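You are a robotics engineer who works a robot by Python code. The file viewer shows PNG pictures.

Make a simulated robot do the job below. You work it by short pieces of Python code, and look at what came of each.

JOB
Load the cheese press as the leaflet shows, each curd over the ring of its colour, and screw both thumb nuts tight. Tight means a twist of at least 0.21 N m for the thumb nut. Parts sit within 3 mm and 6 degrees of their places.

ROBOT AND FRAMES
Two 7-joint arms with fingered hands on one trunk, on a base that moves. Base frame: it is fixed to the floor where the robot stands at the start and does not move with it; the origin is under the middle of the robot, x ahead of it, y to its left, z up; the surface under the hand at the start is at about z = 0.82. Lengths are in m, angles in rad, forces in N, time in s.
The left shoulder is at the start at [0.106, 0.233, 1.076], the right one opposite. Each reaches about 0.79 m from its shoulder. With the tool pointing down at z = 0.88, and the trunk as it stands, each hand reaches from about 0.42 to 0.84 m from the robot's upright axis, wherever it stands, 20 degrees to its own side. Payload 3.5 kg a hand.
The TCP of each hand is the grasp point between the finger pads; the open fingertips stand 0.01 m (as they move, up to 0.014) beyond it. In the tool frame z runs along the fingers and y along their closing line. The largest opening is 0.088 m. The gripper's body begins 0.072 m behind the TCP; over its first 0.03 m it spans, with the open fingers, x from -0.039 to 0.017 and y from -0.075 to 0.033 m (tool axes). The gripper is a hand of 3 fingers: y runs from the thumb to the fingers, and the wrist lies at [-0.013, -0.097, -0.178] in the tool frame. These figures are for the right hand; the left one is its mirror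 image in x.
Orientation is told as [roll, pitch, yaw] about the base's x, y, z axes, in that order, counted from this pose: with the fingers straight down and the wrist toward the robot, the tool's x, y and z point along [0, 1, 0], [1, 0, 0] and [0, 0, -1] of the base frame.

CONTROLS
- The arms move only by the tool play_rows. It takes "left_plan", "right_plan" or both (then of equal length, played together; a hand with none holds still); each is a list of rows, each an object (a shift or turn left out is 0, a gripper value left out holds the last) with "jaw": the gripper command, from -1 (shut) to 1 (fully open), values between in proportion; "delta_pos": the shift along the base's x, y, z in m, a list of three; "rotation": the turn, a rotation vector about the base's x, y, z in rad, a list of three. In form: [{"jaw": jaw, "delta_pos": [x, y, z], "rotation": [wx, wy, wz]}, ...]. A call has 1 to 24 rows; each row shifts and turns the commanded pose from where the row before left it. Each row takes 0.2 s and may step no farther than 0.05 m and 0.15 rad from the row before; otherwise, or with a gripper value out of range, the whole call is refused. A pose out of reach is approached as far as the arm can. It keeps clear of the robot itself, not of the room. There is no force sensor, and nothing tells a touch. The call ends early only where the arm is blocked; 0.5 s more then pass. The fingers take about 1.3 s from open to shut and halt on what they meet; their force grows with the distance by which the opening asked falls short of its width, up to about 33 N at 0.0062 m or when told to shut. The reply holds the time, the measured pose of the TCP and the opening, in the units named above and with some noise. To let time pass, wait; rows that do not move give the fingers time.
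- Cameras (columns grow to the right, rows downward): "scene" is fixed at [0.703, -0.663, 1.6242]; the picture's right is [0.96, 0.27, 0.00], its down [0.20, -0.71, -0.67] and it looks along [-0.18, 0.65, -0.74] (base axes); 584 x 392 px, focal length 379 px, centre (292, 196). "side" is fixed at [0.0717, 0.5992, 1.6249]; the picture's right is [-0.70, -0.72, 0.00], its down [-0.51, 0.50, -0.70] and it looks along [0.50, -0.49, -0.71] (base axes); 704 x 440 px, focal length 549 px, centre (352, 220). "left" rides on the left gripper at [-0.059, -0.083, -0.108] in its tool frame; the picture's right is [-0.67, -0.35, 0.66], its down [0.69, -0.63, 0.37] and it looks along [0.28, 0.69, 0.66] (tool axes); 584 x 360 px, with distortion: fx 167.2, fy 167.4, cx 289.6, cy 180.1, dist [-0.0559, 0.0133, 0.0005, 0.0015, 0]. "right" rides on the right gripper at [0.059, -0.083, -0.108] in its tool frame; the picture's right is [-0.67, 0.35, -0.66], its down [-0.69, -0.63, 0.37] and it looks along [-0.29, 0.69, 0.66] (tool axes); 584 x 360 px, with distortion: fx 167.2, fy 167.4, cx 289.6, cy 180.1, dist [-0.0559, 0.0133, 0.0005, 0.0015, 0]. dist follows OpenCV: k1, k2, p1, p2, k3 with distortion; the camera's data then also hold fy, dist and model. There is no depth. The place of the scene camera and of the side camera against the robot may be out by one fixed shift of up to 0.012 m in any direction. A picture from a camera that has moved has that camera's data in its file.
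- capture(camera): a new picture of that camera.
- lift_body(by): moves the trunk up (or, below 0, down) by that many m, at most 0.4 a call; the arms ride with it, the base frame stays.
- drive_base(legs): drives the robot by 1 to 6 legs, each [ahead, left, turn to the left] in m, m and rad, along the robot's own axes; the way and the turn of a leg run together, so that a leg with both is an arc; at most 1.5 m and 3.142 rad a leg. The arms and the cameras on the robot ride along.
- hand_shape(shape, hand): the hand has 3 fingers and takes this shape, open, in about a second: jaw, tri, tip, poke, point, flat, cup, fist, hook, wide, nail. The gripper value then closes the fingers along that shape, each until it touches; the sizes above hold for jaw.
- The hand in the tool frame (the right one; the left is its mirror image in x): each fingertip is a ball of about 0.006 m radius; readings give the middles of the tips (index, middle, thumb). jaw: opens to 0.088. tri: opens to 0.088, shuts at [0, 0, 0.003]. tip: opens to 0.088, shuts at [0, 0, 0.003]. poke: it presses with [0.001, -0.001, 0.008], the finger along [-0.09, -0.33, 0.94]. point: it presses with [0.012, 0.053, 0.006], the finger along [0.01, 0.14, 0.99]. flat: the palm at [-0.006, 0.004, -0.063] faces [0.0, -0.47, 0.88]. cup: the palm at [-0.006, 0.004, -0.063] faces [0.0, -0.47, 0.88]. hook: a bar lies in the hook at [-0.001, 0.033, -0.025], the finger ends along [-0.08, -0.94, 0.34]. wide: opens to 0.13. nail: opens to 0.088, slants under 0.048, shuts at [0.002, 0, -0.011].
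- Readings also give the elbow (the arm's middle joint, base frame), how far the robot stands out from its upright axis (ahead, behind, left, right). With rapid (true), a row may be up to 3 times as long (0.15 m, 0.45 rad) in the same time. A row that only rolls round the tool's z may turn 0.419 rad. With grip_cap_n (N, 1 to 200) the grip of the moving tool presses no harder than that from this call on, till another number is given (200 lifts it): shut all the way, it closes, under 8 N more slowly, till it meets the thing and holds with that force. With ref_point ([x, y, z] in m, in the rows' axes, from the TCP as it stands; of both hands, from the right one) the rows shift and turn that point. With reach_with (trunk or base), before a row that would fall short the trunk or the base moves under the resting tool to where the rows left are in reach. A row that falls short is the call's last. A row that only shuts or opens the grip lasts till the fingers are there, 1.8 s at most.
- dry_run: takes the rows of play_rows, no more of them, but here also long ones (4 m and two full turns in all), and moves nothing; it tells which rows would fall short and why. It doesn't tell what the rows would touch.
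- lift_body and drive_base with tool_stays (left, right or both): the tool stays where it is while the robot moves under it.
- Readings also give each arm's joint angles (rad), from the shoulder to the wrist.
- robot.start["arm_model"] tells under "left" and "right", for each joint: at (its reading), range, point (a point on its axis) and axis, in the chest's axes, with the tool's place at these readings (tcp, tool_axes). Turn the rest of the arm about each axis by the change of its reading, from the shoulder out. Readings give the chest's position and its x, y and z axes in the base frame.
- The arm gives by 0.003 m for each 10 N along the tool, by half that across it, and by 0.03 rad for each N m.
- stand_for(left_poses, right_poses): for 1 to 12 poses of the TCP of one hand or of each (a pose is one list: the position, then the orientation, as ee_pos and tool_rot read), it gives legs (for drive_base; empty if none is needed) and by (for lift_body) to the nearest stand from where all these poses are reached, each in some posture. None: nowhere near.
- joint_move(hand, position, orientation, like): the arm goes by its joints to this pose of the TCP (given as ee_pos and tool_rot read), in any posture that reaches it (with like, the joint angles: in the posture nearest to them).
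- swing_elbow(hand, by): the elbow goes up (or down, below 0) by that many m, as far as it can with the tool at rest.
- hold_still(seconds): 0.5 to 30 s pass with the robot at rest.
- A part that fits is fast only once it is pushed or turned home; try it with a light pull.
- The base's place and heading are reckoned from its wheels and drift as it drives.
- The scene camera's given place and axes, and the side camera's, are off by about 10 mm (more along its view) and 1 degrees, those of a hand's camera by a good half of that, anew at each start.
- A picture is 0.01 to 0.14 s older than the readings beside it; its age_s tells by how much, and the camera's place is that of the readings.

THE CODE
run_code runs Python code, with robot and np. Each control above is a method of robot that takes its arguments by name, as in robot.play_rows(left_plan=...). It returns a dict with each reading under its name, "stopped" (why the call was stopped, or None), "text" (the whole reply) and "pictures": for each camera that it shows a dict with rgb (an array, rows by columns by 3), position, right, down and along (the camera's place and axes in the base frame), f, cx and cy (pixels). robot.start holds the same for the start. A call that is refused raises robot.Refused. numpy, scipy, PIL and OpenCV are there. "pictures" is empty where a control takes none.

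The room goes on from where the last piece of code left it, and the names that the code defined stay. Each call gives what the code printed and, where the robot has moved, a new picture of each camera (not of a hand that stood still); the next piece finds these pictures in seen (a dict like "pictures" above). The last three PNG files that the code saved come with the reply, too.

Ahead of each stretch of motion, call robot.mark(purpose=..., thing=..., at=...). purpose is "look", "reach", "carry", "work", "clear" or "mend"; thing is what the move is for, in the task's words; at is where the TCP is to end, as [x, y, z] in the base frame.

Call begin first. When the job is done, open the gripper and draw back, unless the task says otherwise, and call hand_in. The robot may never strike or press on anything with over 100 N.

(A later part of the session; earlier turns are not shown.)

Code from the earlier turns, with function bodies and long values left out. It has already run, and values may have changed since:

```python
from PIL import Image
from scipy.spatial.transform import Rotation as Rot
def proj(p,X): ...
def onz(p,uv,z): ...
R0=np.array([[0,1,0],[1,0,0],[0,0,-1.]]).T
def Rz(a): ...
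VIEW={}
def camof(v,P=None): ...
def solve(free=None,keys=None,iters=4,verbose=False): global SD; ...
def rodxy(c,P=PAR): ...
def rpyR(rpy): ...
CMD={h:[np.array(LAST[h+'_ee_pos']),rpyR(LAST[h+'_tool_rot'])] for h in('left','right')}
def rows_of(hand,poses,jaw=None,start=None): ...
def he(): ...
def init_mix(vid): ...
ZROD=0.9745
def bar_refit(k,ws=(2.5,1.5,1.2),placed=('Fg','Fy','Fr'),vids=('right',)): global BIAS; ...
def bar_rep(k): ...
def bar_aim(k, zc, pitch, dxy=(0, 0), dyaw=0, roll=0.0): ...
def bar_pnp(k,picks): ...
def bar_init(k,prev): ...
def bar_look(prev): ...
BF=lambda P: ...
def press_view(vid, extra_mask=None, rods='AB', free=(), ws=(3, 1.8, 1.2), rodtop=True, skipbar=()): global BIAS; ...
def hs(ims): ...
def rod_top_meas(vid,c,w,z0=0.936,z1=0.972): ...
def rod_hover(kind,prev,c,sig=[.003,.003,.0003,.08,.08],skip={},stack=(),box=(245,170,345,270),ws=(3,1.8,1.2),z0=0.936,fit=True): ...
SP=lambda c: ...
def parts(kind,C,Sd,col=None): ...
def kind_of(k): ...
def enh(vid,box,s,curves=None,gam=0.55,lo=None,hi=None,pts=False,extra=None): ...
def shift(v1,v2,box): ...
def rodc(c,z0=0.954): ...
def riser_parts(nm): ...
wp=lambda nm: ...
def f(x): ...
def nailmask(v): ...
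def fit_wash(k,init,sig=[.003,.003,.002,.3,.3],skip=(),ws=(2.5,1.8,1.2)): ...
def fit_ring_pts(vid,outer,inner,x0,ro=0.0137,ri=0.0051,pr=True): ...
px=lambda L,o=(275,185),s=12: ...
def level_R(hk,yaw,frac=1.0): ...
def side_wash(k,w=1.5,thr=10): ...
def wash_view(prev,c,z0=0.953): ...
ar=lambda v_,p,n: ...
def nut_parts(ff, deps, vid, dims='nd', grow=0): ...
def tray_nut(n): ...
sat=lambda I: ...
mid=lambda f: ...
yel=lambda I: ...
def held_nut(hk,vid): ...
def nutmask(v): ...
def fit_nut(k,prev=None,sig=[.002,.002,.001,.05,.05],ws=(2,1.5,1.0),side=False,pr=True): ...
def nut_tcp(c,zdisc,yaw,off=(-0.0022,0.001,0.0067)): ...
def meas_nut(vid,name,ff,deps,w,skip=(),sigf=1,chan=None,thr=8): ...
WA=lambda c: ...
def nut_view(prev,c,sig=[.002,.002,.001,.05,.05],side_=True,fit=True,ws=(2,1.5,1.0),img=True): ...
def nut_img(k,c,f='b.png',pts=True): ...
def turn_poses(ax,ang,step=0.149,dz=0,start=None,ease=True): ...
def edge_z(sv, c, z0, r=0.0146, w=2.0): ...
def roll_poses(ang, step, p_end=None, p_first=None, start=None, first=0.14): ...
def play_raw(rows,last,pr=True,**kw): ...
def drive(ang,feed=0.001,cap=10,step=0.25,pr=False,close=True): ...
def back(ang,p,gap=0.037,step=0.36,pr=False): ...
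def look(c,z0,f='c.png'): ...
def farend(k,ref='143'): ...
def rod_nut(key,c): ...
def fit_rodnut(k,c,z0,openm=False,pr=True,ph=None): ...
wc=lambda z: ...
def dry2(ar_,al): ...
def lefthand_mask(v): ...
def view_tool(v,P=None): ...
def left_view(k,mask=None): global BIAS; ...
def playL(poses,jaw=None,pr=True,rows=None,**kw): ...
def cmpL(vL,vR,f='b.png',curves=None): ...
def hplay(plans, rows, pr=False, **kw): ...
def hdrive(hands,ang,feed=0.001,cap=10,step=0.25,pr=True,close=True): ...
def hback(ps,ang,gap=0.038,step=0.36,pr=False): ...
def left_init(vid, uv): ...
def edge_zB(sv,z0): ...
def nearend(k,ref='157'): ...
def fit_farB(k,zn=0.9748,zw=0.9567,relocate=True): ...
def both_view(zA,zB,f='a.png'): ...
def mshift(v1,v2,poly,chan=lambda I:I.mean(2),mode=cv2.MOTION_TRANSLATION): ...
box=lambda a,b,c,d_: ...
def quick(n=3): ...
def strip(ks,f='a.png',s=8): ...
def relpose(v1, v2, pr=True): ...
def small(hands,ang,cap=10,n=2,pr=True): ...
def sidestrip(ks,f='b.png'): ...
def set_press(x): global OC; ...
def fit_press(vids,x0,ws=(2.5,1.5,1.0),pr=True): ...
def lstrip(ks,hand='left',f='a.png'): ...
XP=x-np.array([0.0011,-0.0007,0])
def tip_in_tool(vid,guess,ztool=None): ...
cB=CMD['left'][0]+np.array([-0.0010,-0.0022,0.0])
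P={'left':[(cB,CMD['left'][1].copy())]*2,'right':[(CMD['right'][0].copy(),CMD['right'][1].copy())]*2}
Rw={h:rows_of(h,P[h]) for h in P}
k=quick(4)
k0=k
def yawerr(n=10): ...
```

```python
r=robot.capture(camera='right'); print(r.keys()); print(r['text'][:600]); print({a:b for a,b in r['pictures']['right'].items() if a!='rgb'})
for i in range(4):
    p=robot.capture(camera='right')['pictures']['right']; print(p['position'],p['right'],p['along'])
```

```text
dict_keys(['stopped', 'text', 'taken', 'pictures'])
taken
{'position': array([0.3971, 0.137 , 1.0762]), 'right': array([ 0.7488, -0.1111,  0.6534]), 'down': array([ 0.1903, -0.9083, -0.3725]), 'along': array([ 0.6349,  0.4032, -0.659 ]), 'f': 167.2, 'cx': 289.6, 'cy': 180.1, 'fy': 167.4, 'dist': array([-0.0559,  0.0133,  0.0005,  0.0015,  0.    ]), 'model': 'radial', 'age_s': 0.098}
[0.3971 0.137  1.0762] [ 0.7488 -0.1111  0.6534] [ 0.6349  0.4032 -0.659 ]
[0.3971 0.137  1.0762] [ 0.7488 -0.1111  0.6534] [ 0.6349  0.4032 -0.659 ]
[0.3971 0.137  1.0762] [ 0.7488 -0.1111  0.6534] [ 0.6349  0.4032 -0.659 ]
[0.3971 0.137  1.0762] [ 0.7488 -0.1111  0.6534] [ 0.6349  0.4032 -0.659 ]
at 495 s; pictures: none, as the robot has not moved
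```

```python
r=small(['right','left'],np.radians(8),cap=33,n=2)
k=quick(4); print(k)
for h in ('right','left'):
    print(h,tip_in_tool(h+k,(296,211) if h=='right' else (286,214))[:3]); x=relpose(h+k0,h+k); print('  lag mrad',(x[5]+np.radians(8))*1000)
x=fit_press(['side'+k],XP+[0.0011,-0.0007,0]); set_press(XP)
strip([k0,k]); sidestrip([k0,k])
```

```text
right t 496.1 err mm [-0.3  4.   0.5] rot [ 0.0099  0.0003 -0.0033] gap 0.0177 [[0.0045, 0.0151, 0.0027], [-0.0088, 0.0134, 0.0031], [-0.0035, -0.0186, 0.0017]] elbow [0.389, -0.1865, 1.2103]
left t 496.1 err mm [-2.9  0.6  0.6] rot [-0.0014  0.0014  0.0019] gap 0.017 [[-0.0061, 0.0129, 0.0035], [0.0095, 0.014, 0.0031], [-0.0017, -0.0175, 0.0017]] elbow [0.1482, 0.6668, 1.1907]
188
right (array([297.3, 212.2]), array([-0.34, -0.79, -5.  ]), np.int64(59))
right187 right188 27 shift mm [-2.15  1.21 -0.24] turn mrad [   2.37   -7.97 -132.11] res 0.095
  lag mrad 7.51964658052795
left (array([286.3, 215.5]), array([ 1.41, -0.75, -6.09]), np.int64(65))
left187 left188 63 shift mm [-0.45 -0.96 -2.76] turn mrad [  -0.73   -9.06 -133.23] res 0.167
  lag mrad 6.398049378294385
['side188'] x [ 0.04 -0.94 -0.05] A moved [-0.1 -1. ] B moved [ 0.2 -0.9] 0.08
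at 496 s; pictures: scene, right, left, side, a.png, b.png
```

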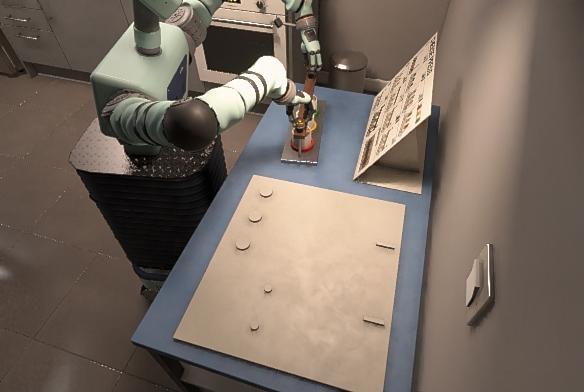

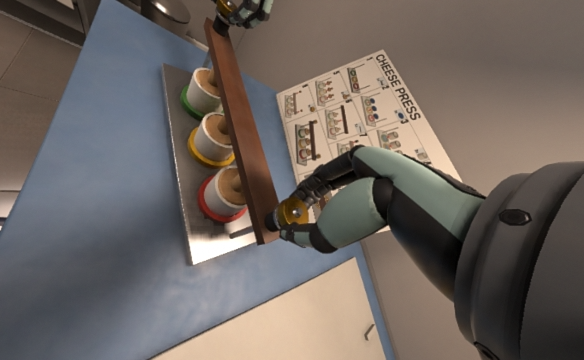

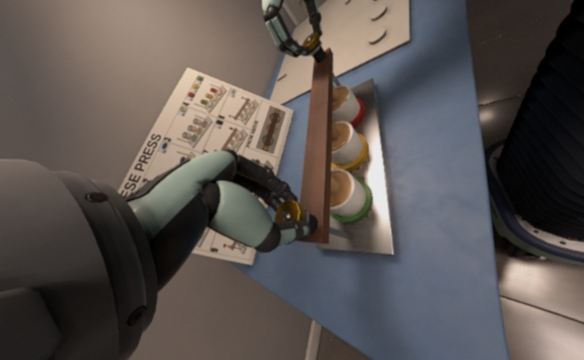

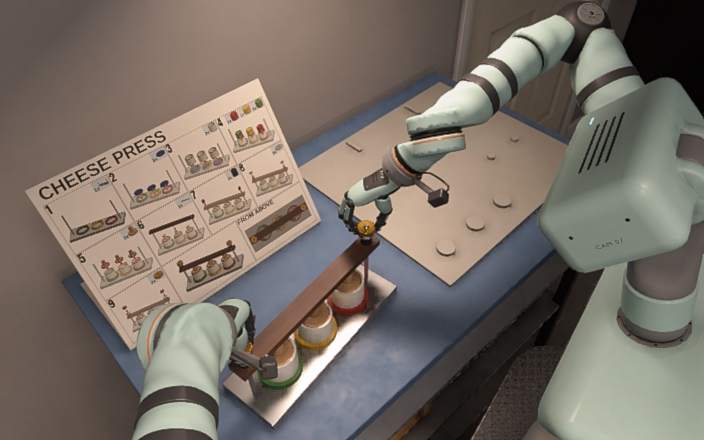

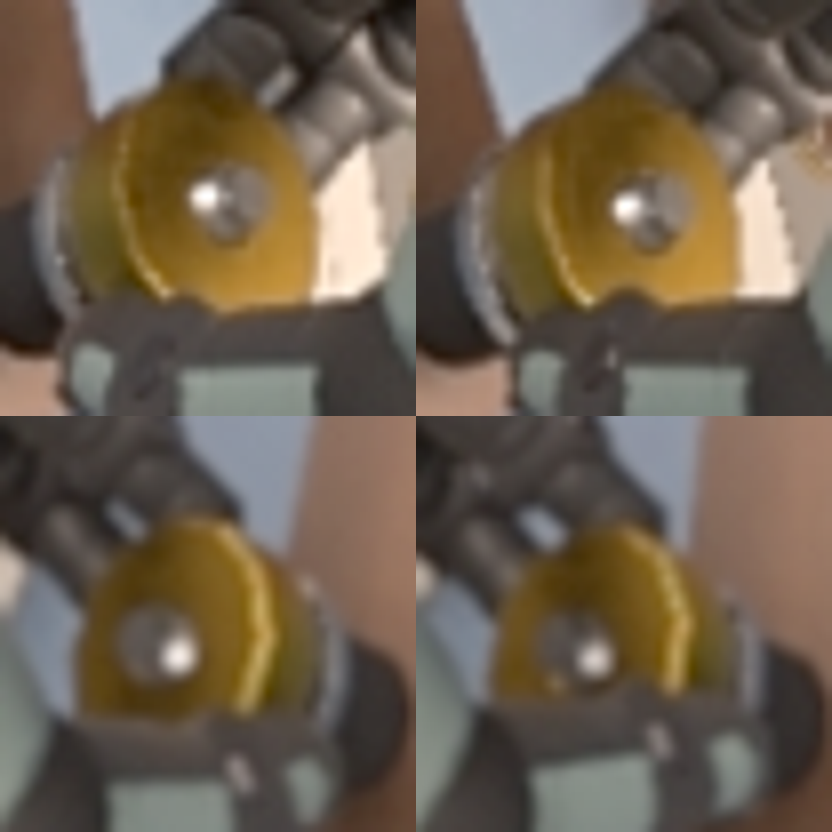

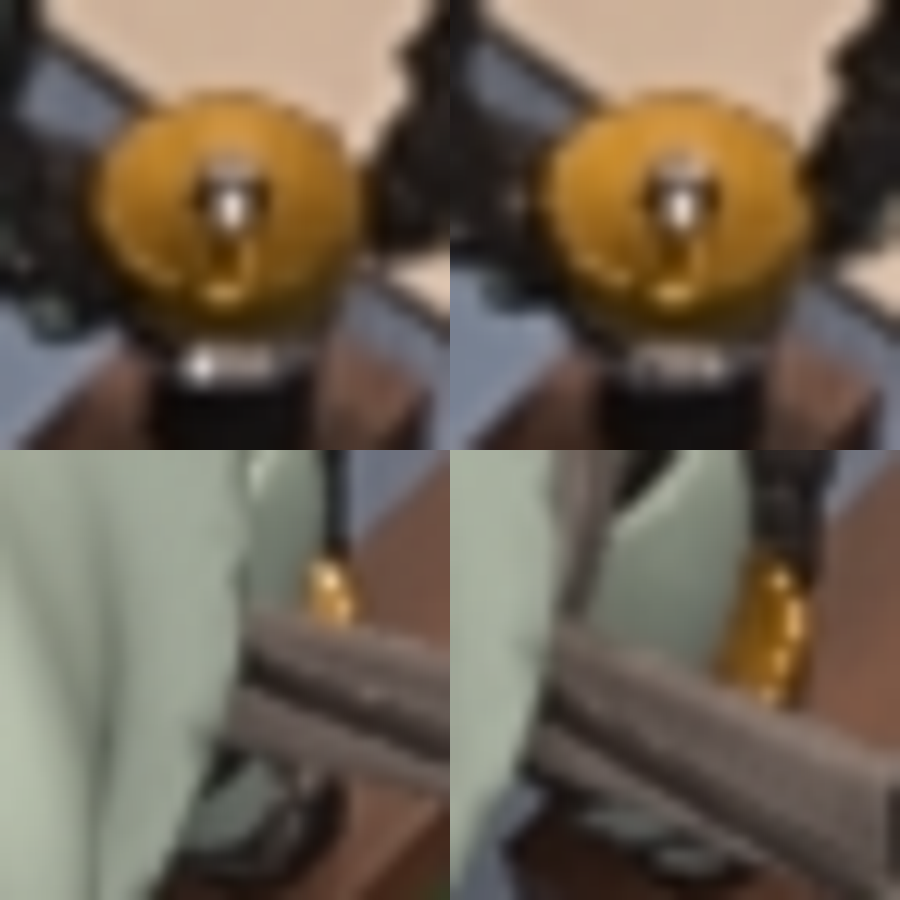

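```python
def small2(angs,dx,cap=33,n=2):
    P={}
    for h in angs:
        c,R=CMD[h]; tx=R@np.array([0,1.,0])
        P[h]=[(c+tx*dx.get(h,0)*(i+1)/n,Rz(-angs[h]*(i+1)/n)@R) for i in range(n)]
    return hplay(P,{h:rows_of(h,P[h]) for h in P},True,grip_cap_n=cap)
k1=k
r=small2({'right':np.radians(6),'left':np.radians(6)},{'right':0.0007,'left':0.0})
k=quick(4); print(k)
for h in ('right','left'):
    print(h,tip_in_tool(h+k,(297,212) if h=='right' else (286,215))[:3]); x=relpose(h+k1,h+k); print('  more lag mrad',(x[5]+np.radians(6))*1000)
x=fit_press(['side'+k],XP+[0.0011,-0.0007,0]); set_press(XP)
strip([k0,k1,k]); sidestrip([k0,k1,k])
```

```text
right t 497.2 err mm [0.  3.8 0.5] rot [ 0.0086  0.0008 -0.0026] gap 0.0161 [[0.0049, 0.0149, 0.0027], [-0.0099, 0.0145, 0.0028], [-0.0051, -0.0178, 0.0021]] elbow [0.389, -0.1793, 1.2131]
left t 497.2 err mm [-2.  -0.8  0. ] rot [-0.0006  0.0008  0.0026] gap 0.0171 [[-0.0064, 0.013, 0.0019], [0.01, 0.0137, 0.0016], [-0.0037, -0.0166, 0.0024]] elbow [0.1499, 0.6648, 1.1861]
189
right (array([297.4, 212.1]), array([-0.51, -0.54, -4.81]), np.int64(53))
right188 right189 88 shift mm [ 1.12 -0.46 -0.21] turn mrad [ -0.13   6.54 -98.83] res 0.106
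  more lag mrad 5.885475797366105
left (array([286.3, 216.5]), array([ 2.08, -1.22, -5.68]), np.int64(89))
left188 left189 78 shift mm [-3.88 -4.34  1.15] turn mrad [  6.75  -1.28 -88.68] res 0.282
  more lag mrad 16.042199060200712
['side189'] x [ 0.03 -0.98 -0.05] A moved [-0.1 -1. ] B moved [ 0.2 -1. ] 0.08
at 497 s; pictures: scene, right, left, side, a.png, b.png
```

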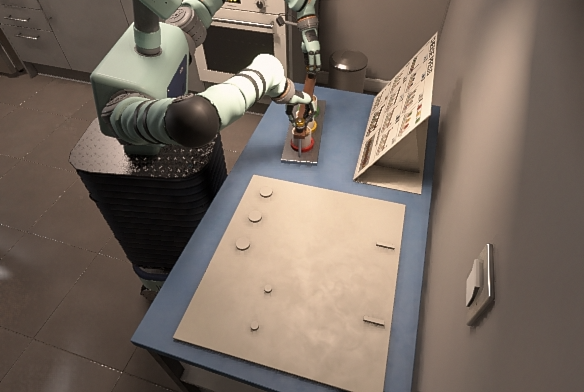

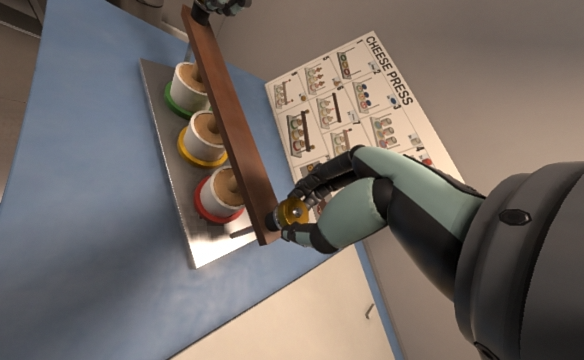

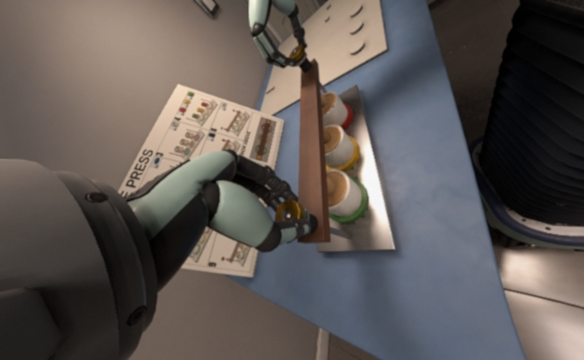

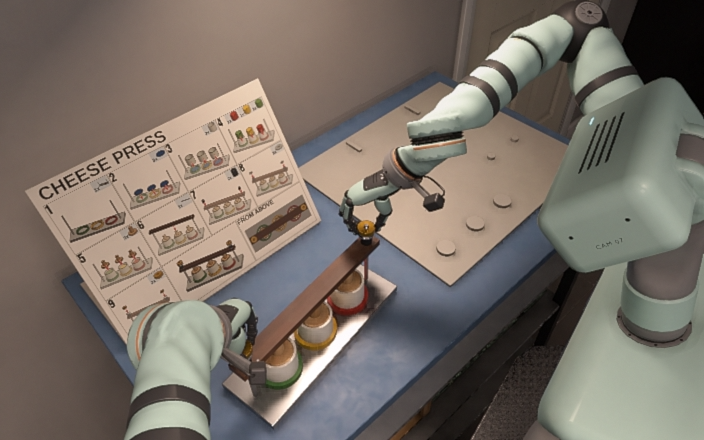

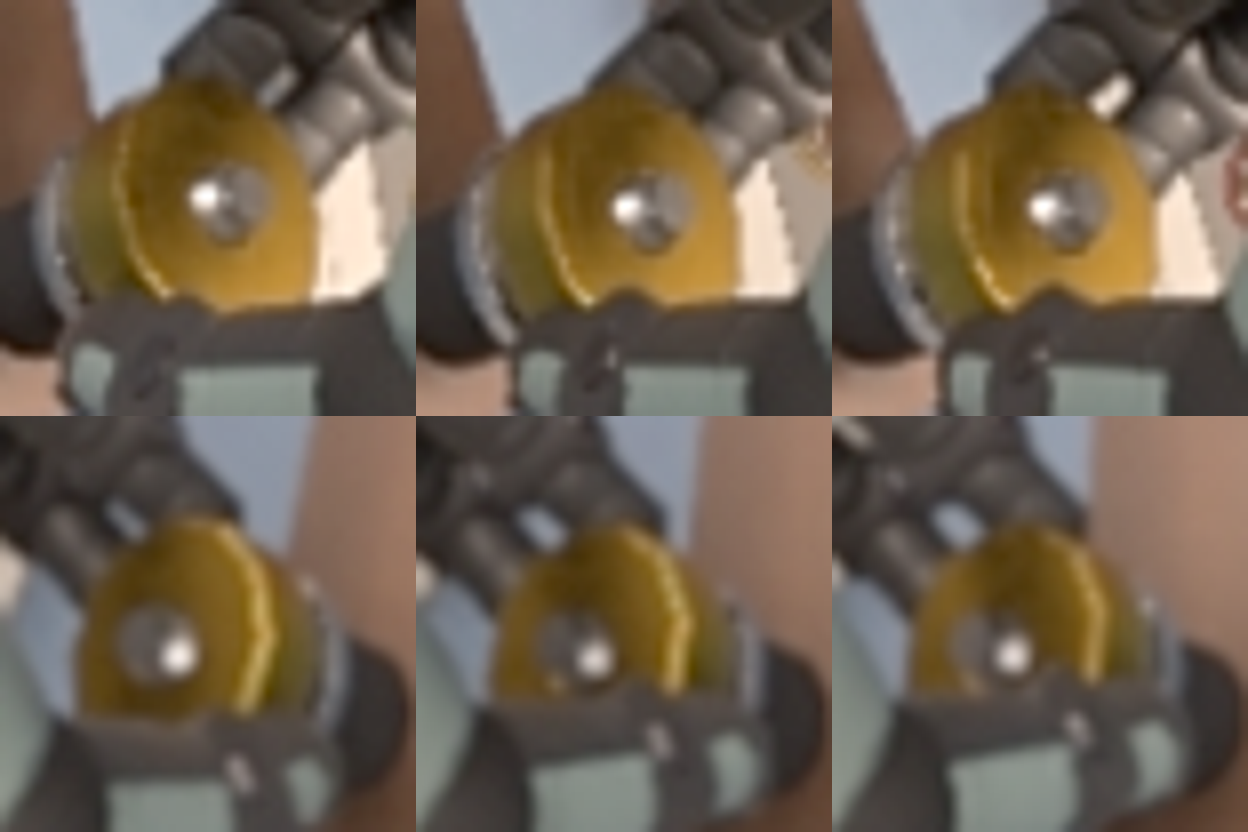

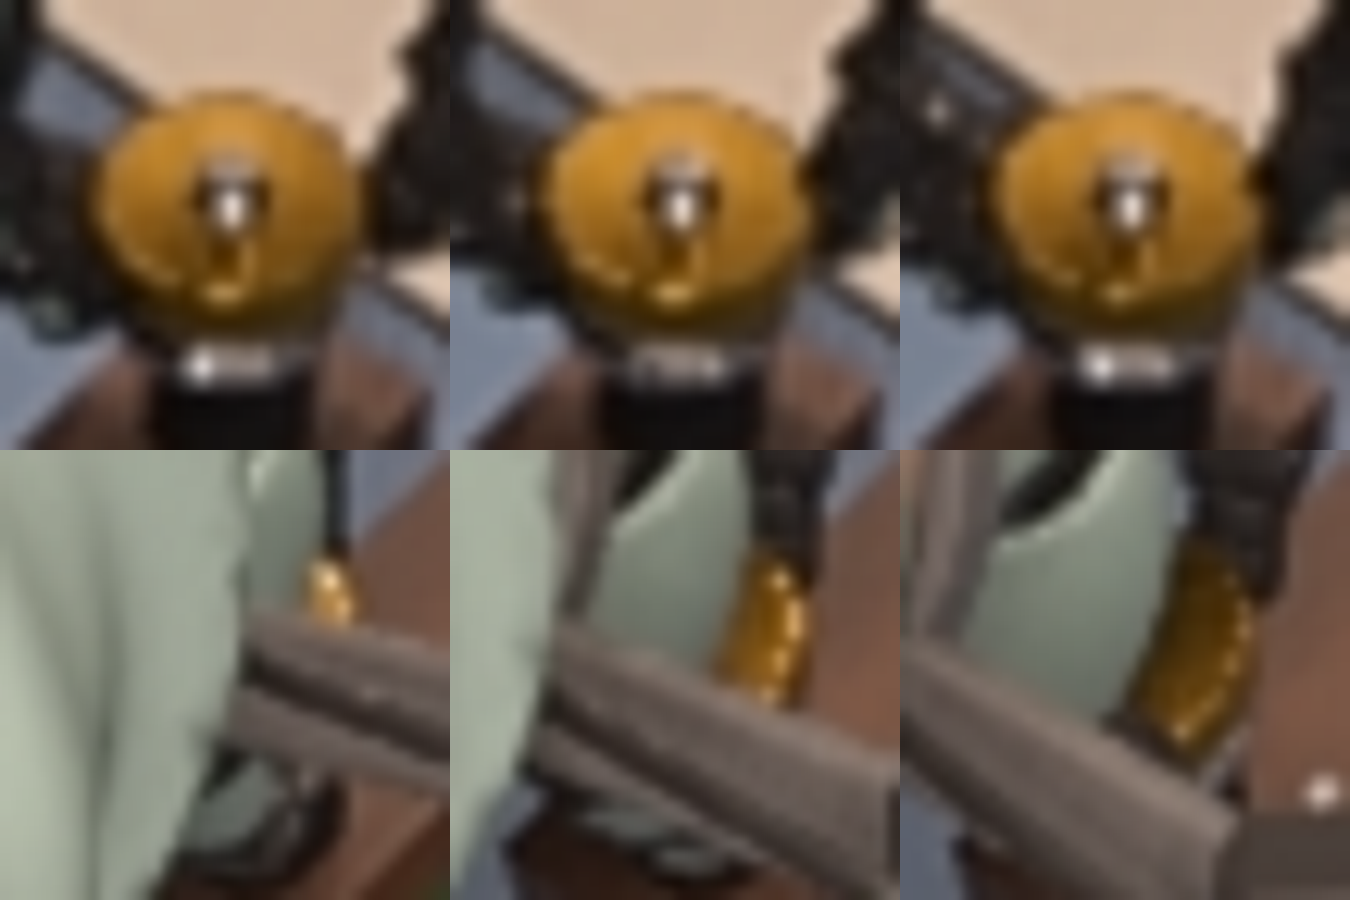

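```python
for h in ('right','left'):
    for kk in ('186','187','188','189'):
        vid=h+kk; v=VIEW[vid]
        try:
            if h=='right':
                init_mix(vid)
            else:
                lefthand_mask(v)
            press_view(vid,extra_mask=[(*rodxy(c_),0.933,0.99,0.024) for c_ in 'AB'])
            T,R=view_tool(vid); print('   ->',vid,'pos',((T-v['cmd'][0])*1000).round(2),'rot',(Rot.from_matrix(R@R0.T@v['cmd'][1].T).as_rotvec()*1000).round(2),(SD['v_'+vid][3:]*1000).round(2))
        except Exception as e: print(vid,'err',repr(e))
```

```text
right186 0.206 tcp [0.4933 0.1714 0.9676] [0.0003 0.0002 0.0003] bias [-0.0004  0.0023  0.      0.0084 -0.0012 -0.0104]
   -> right186 pos [-0.43  2.28  0.02] rot [  8.41  -1.16 -10.37] [0.88 1.16 0.71]
right187 0.207 tcp [0.4931 0.1715 0.9679] [0.0003 0.0002 0.0003] bias [-0.0006  0.0024  0.0003  0.0078 -0.0008 -0.0111]
   -> right187 pos [-0.63  2.39  0.3 ] rot [  7.83  -0.84 -11.07] [0.87 1.16 0.7 ]
right188 0.263 tcp [0.4924 0.1727 0.968 ] [0.0003 0.0002 0.0002] bias [-0.0013  0.0036  0.0004  0.0099 -0.0035 -0.0018]
   -> right188 pos [-1.29  3.61  0.42] rot [ 9.93 -3.53 -1.85] [0.86 1.16 0.67]
right189 0.234 tcp [0.4921 0.173  0.9682] [0.0003 0.0002 0.0002] bias [-0.0011  0.0034  0.0006  0.0083 -0.0018 -0.    ]
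   -> right189 pos [-1.1   3.4   0.58] rot [ 8.33 -1.77 -0.02] [0.85 1.14 0.66]
left186 0.145 tcp [0.4565 0.4514 0.9674] [0.0003 0.0003 0.0003] bias [-0.0028  0.0015  0.0001 -0.001   0.0007 -0.0018]
   -> left186 pos [-2.83  1.47  0.07] rot [-0.95  0.67 -1.82] [0.95 1.15 0.7 ]
left187 0.168 tcp [0.4552 0.4486 0.9669] [0.0003 0.0003 0.0003] bias [-0.0031  0.0009 -0.0004 -0.001  -0.0003 -0.0028]
   -> left187 pos [-3.12  0.95 -0.43] rot [-1.04 -0.32 -2.81] [0.95 1.17 0.69]
left188 0.181 tcp [0.4552 0.4486 0.9673] [0.0003 0.0003 0.0003] bias [-0.0031  0.0009  0.     -0.0009  0.0021  0.0018]
   -> left188 pos [-3.12  0.95  0.01] rot [-0.85  2.1   1.81] [0.98 1.18 0.76]
left189 0.157 tcp [0.455  0.4493 0.9673] [0.0003 0.0002 0.0003] bias [-0.0033  0.0016 -0.     -0.0007  0.001   0.0032]
   -> left189 pos [-3.29  1.57 -0.02] rot [-0.71  0.96  3.18] [1.   1.19 0.76]
at 497 s; pictures: none, as the robot has not moved
```

```python
def abspose(h,kk,pr=True):
    vid=h+kk; v=VIEW[vid]
    if h=='right': init_mix(vid)
    else: lefthand_mask(v)
    import io,contextlib
    with contextlib.redirect_stdout(io.StringIO()):
        press_view(vid,extra_mask=[(*rodxy(c_),0.933,0.99,0.024) for c_ in 'AB'])
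    T,R=view_tool(vid); print('   ->',vid,'pos',((T-v['cmd'][0])*1000).round(2),'rot',(Rot.from_matrix(R@R0.T@v['cmd'][1].T).as_rotvec()*1000).round(2))
robot.mark(purpose='work',thing='far thumb nut',at=[float(x) for x in CMD['left'][0]])
k2=k
r=small2({'left':np.radians(8)},{'left':-0.0007})
k=quick(4); print(k)
x=fit_press(['side'+k],XP+[0.0011,-0.0007,0]); set_press(XP)
for h in ('right','left'): abspose(h,k)
print(tip_in_tool('left'+k,(286,216))[:3]); relpose('right'+k2,'right'+k)
lstrip([k0,k1,k2,k]); sidestrip([k0,k1,k2,k])
```

```text
left t 498.1 err mm [-3.1 -0.2  0.8] rot [-0.0015  0.0026  0.0032] gap 0.0176 [[-0.0055, 0.0125, 0.0013], [0.01, 0.0137, 0.0016], [-0.0037, -0.0166, 0.0024]] elbow [0.1619, 0.664, 1.1788]
190
['side190'] x [ 0.04 -0.75 -0.09] A moved [-0.2 -0.8] B moved [ 0.3 -0.7] 0.08
   -> right190 pos [-0.9   3.3   0.61] rot [ 9.13 -1.91 -0.68]
   -> left190 pos [-2.95  1.93 -0.26] rot [-1.15  2.22  3.23]
(array([285.8, 217.5]), array([ 2.41, -2.25, -6.47]), np.int64(100))
right189 right190 118 shift mm [ 0.05 -0.28  0.06] turn mrad [ 0.16  0.27 -2.08] res 0.024
at 498 s; pictures: scene, left, side, a.png, b.png
```

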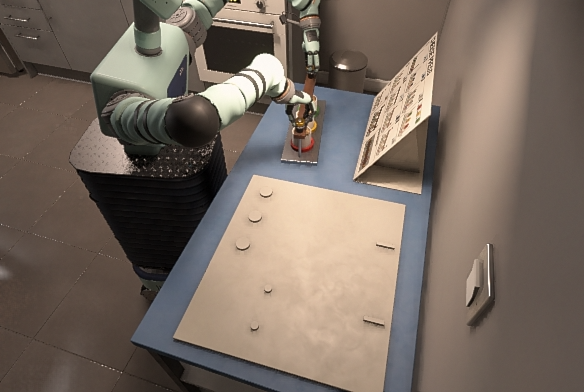

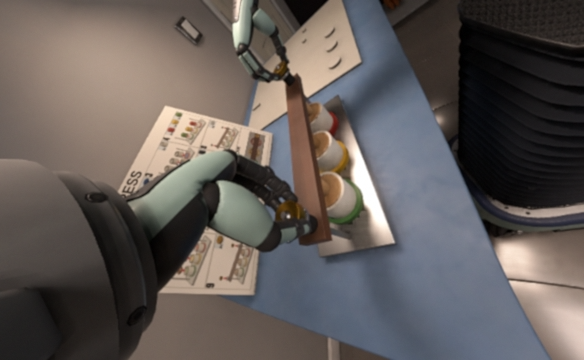

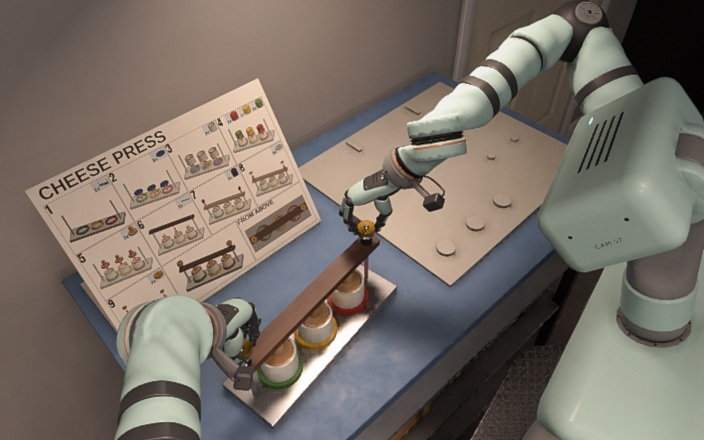

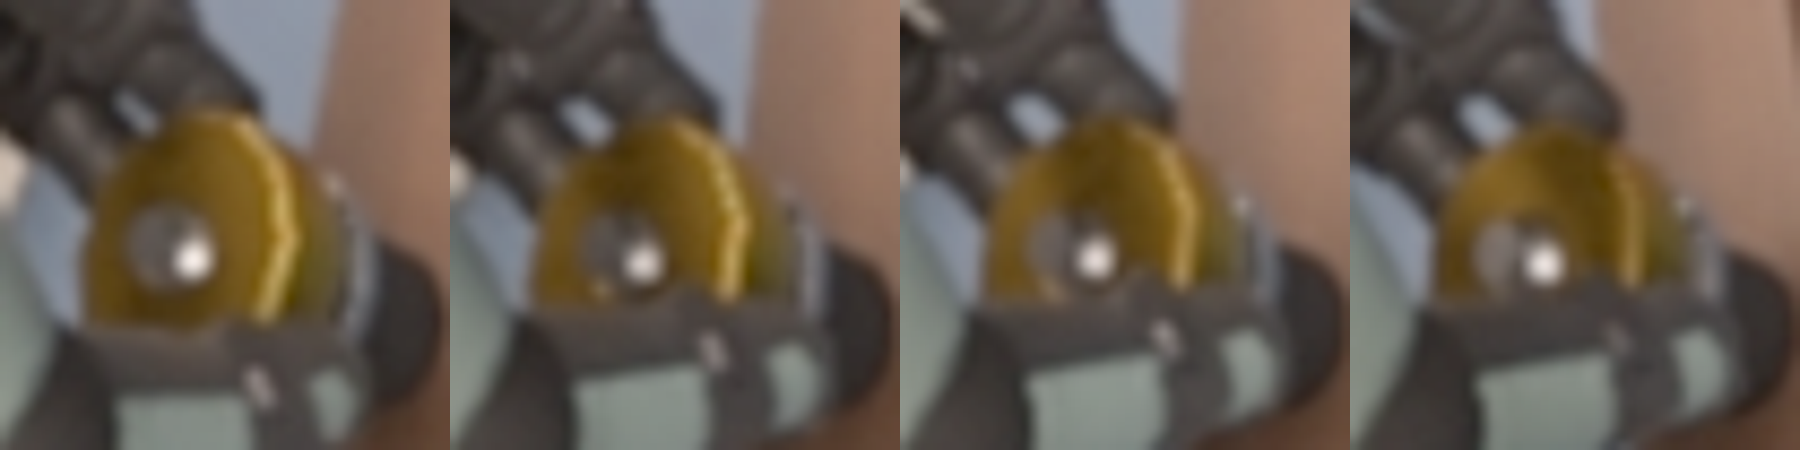

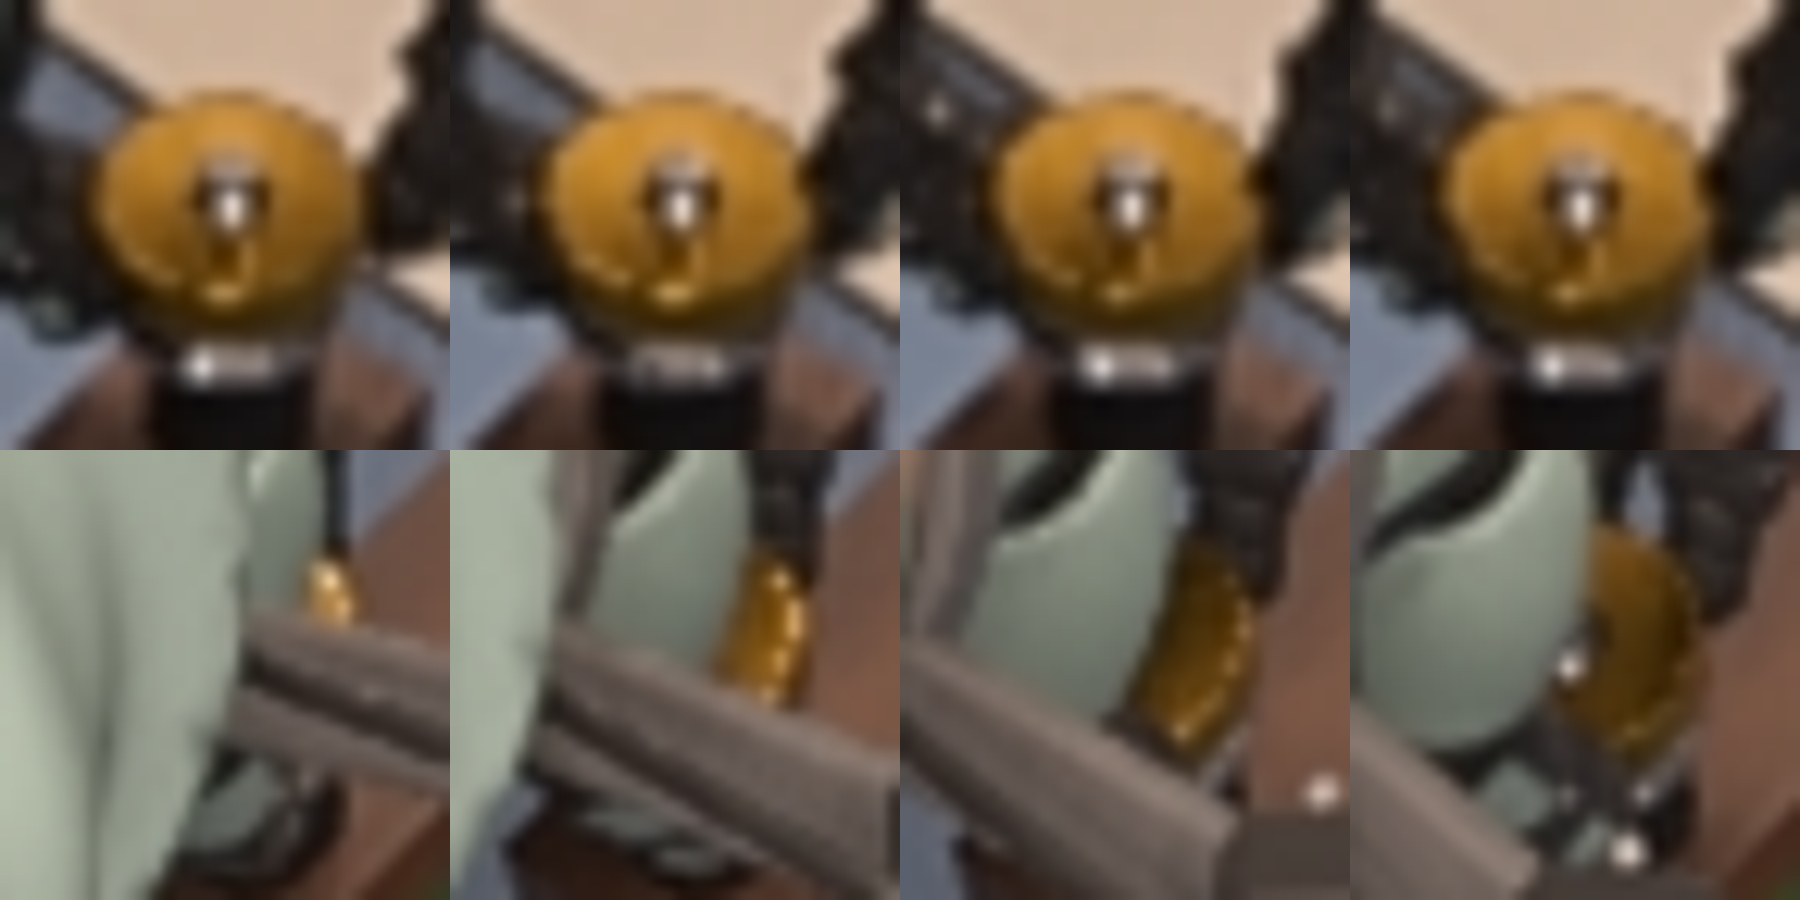

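```python
ims=[]
for kk in ('186','187','188','189'):
    ims.append(enh('right'+kk,tuple(int(x) for x in ar('right'+kk,np.r_[rodxy('B'),0.966],22)),10,gam=0.6,lo=0,hi=200))
Image.fromarray(hs(ims)).save('a.png')
ims=[]
for kk in ('186','187','189','190'):
    ims.append(enh('left'+kk,tuple(int(x) for x in ar('left'+kk,np.r_[rodxy('A'),0.966],22)),10,gam=0.6,lo=0,hi=200))
Image.fromarray(hs(ims)).save('b.png')
ims=[enh('left'+kk,(255,170,325,250),6,gam=0.55,lo=0,hi=200) for kk in ('186','187','189','190')]
Image.fromarray(hs(ims)).save('c.png')
```

```text
at 498 s; pictures: a.png, b.png, c.png
```

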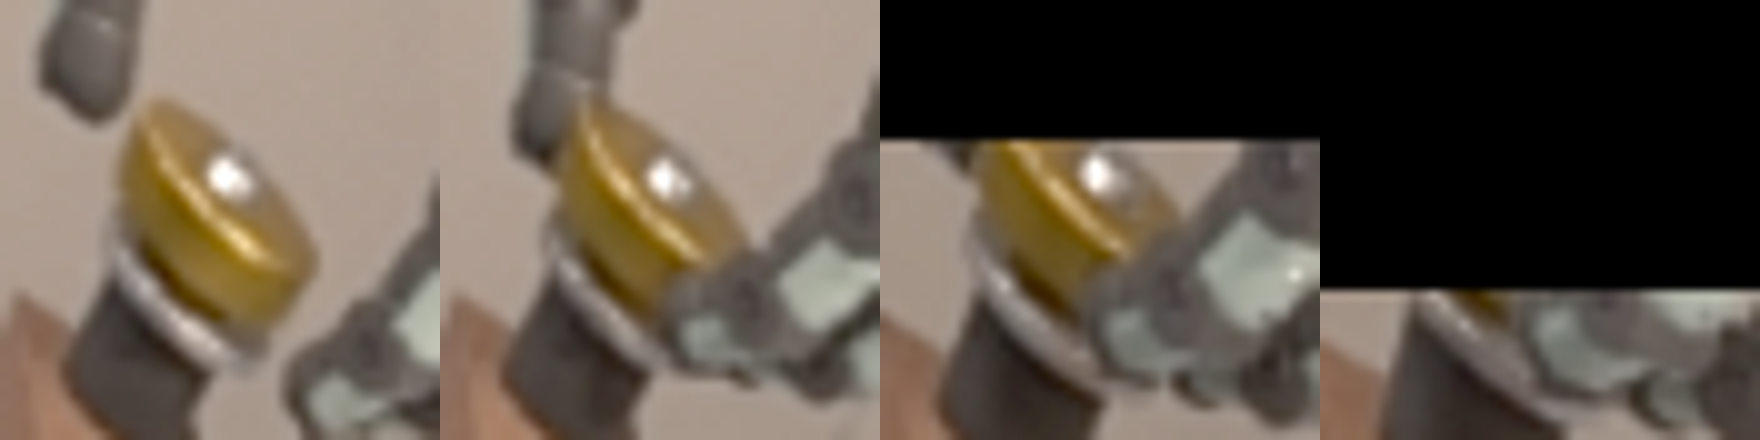

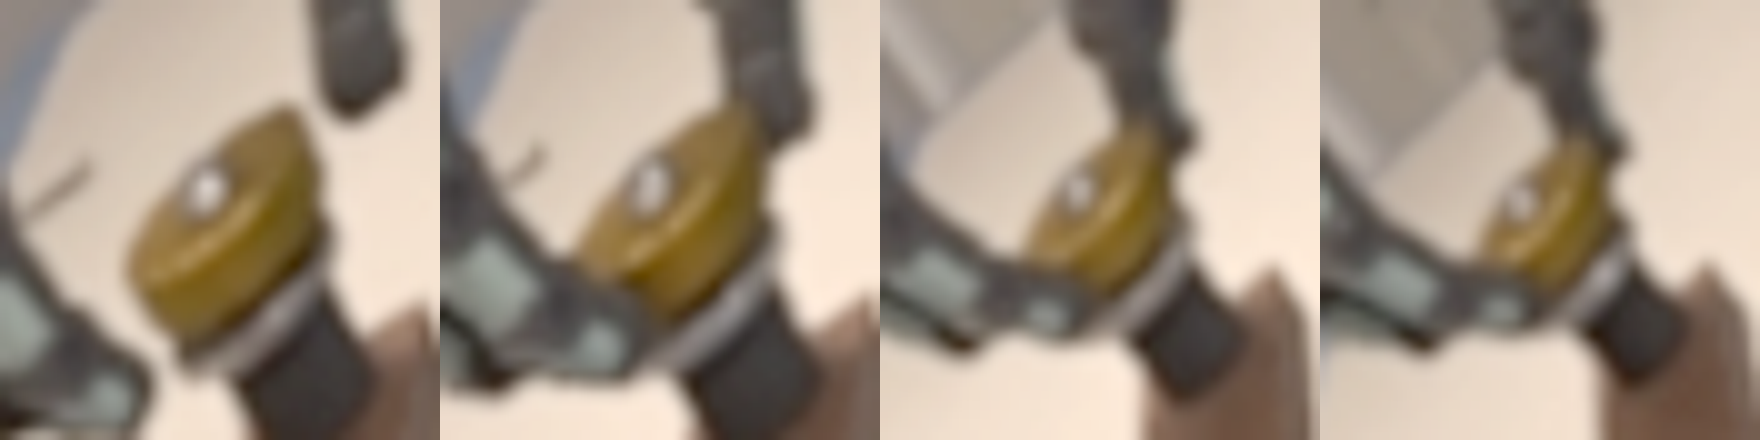

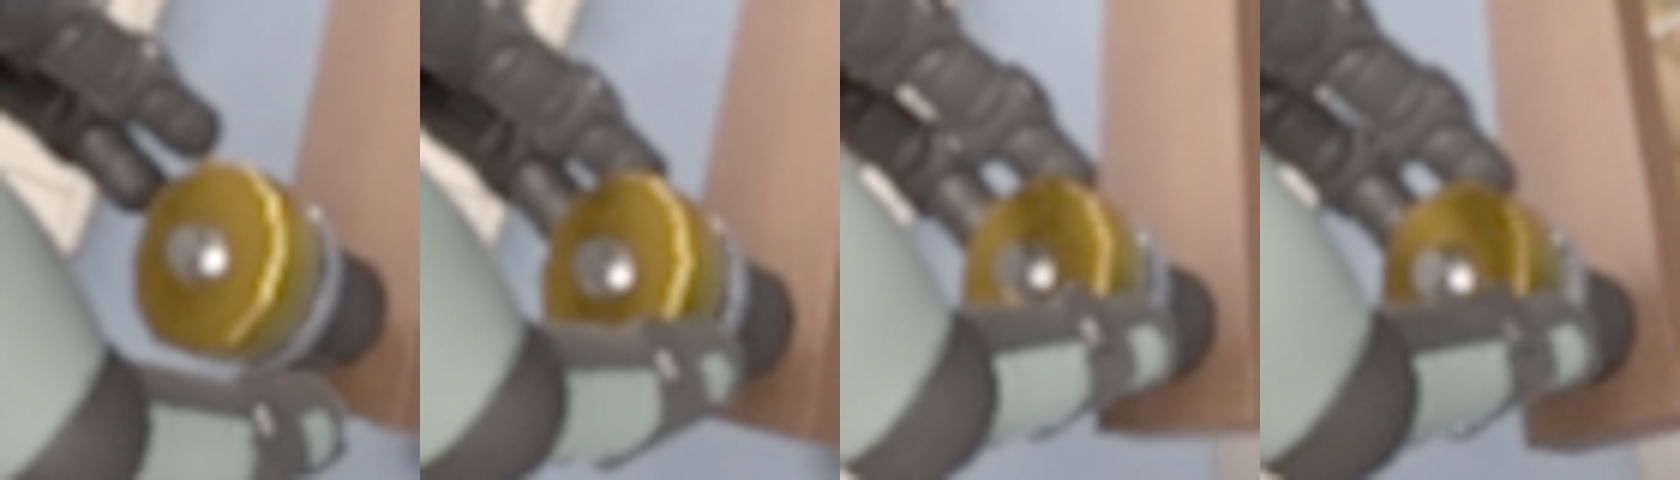

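```python
from scipy.ndimage import map_coordinates
def topview(vid,c,z=0.970,half=0.022,n=440,gam=0.6):
    v=VIEW[vid]; q=camof(v); cx,cy=rodxy(c)
    gx,gy=np.meshgrid(np.linspace(half,-half,n),np.linspace(half,-half,n),indexing='ij')
    X=np.c_[cx+gx.ravel(),cy+gy.ravel(),np.full(n*n,z)]; u=proj(q,X)-0.5
    I=np.stack([map_coordinates(v['img'][...,i].astype(float),[u[:,1],u[:,0]],order=3,mode='nearest') for i in range(3)],-1).reshape(n,n,3)
    return (255*np.clip(I/200,0,1)**gam).astype(np.uint8)
Image.fromarray(np.vstack([np.hstack([topview('left'+kk,'B',n=360) for kk in ('186','187','188','189','190')]),np.hstack([topview('right'+kk,'A',n=360) for kk in ('186','187','188','189','190')])])).save('a.png')
```

```text
at 498 s; pictures: a.png
```

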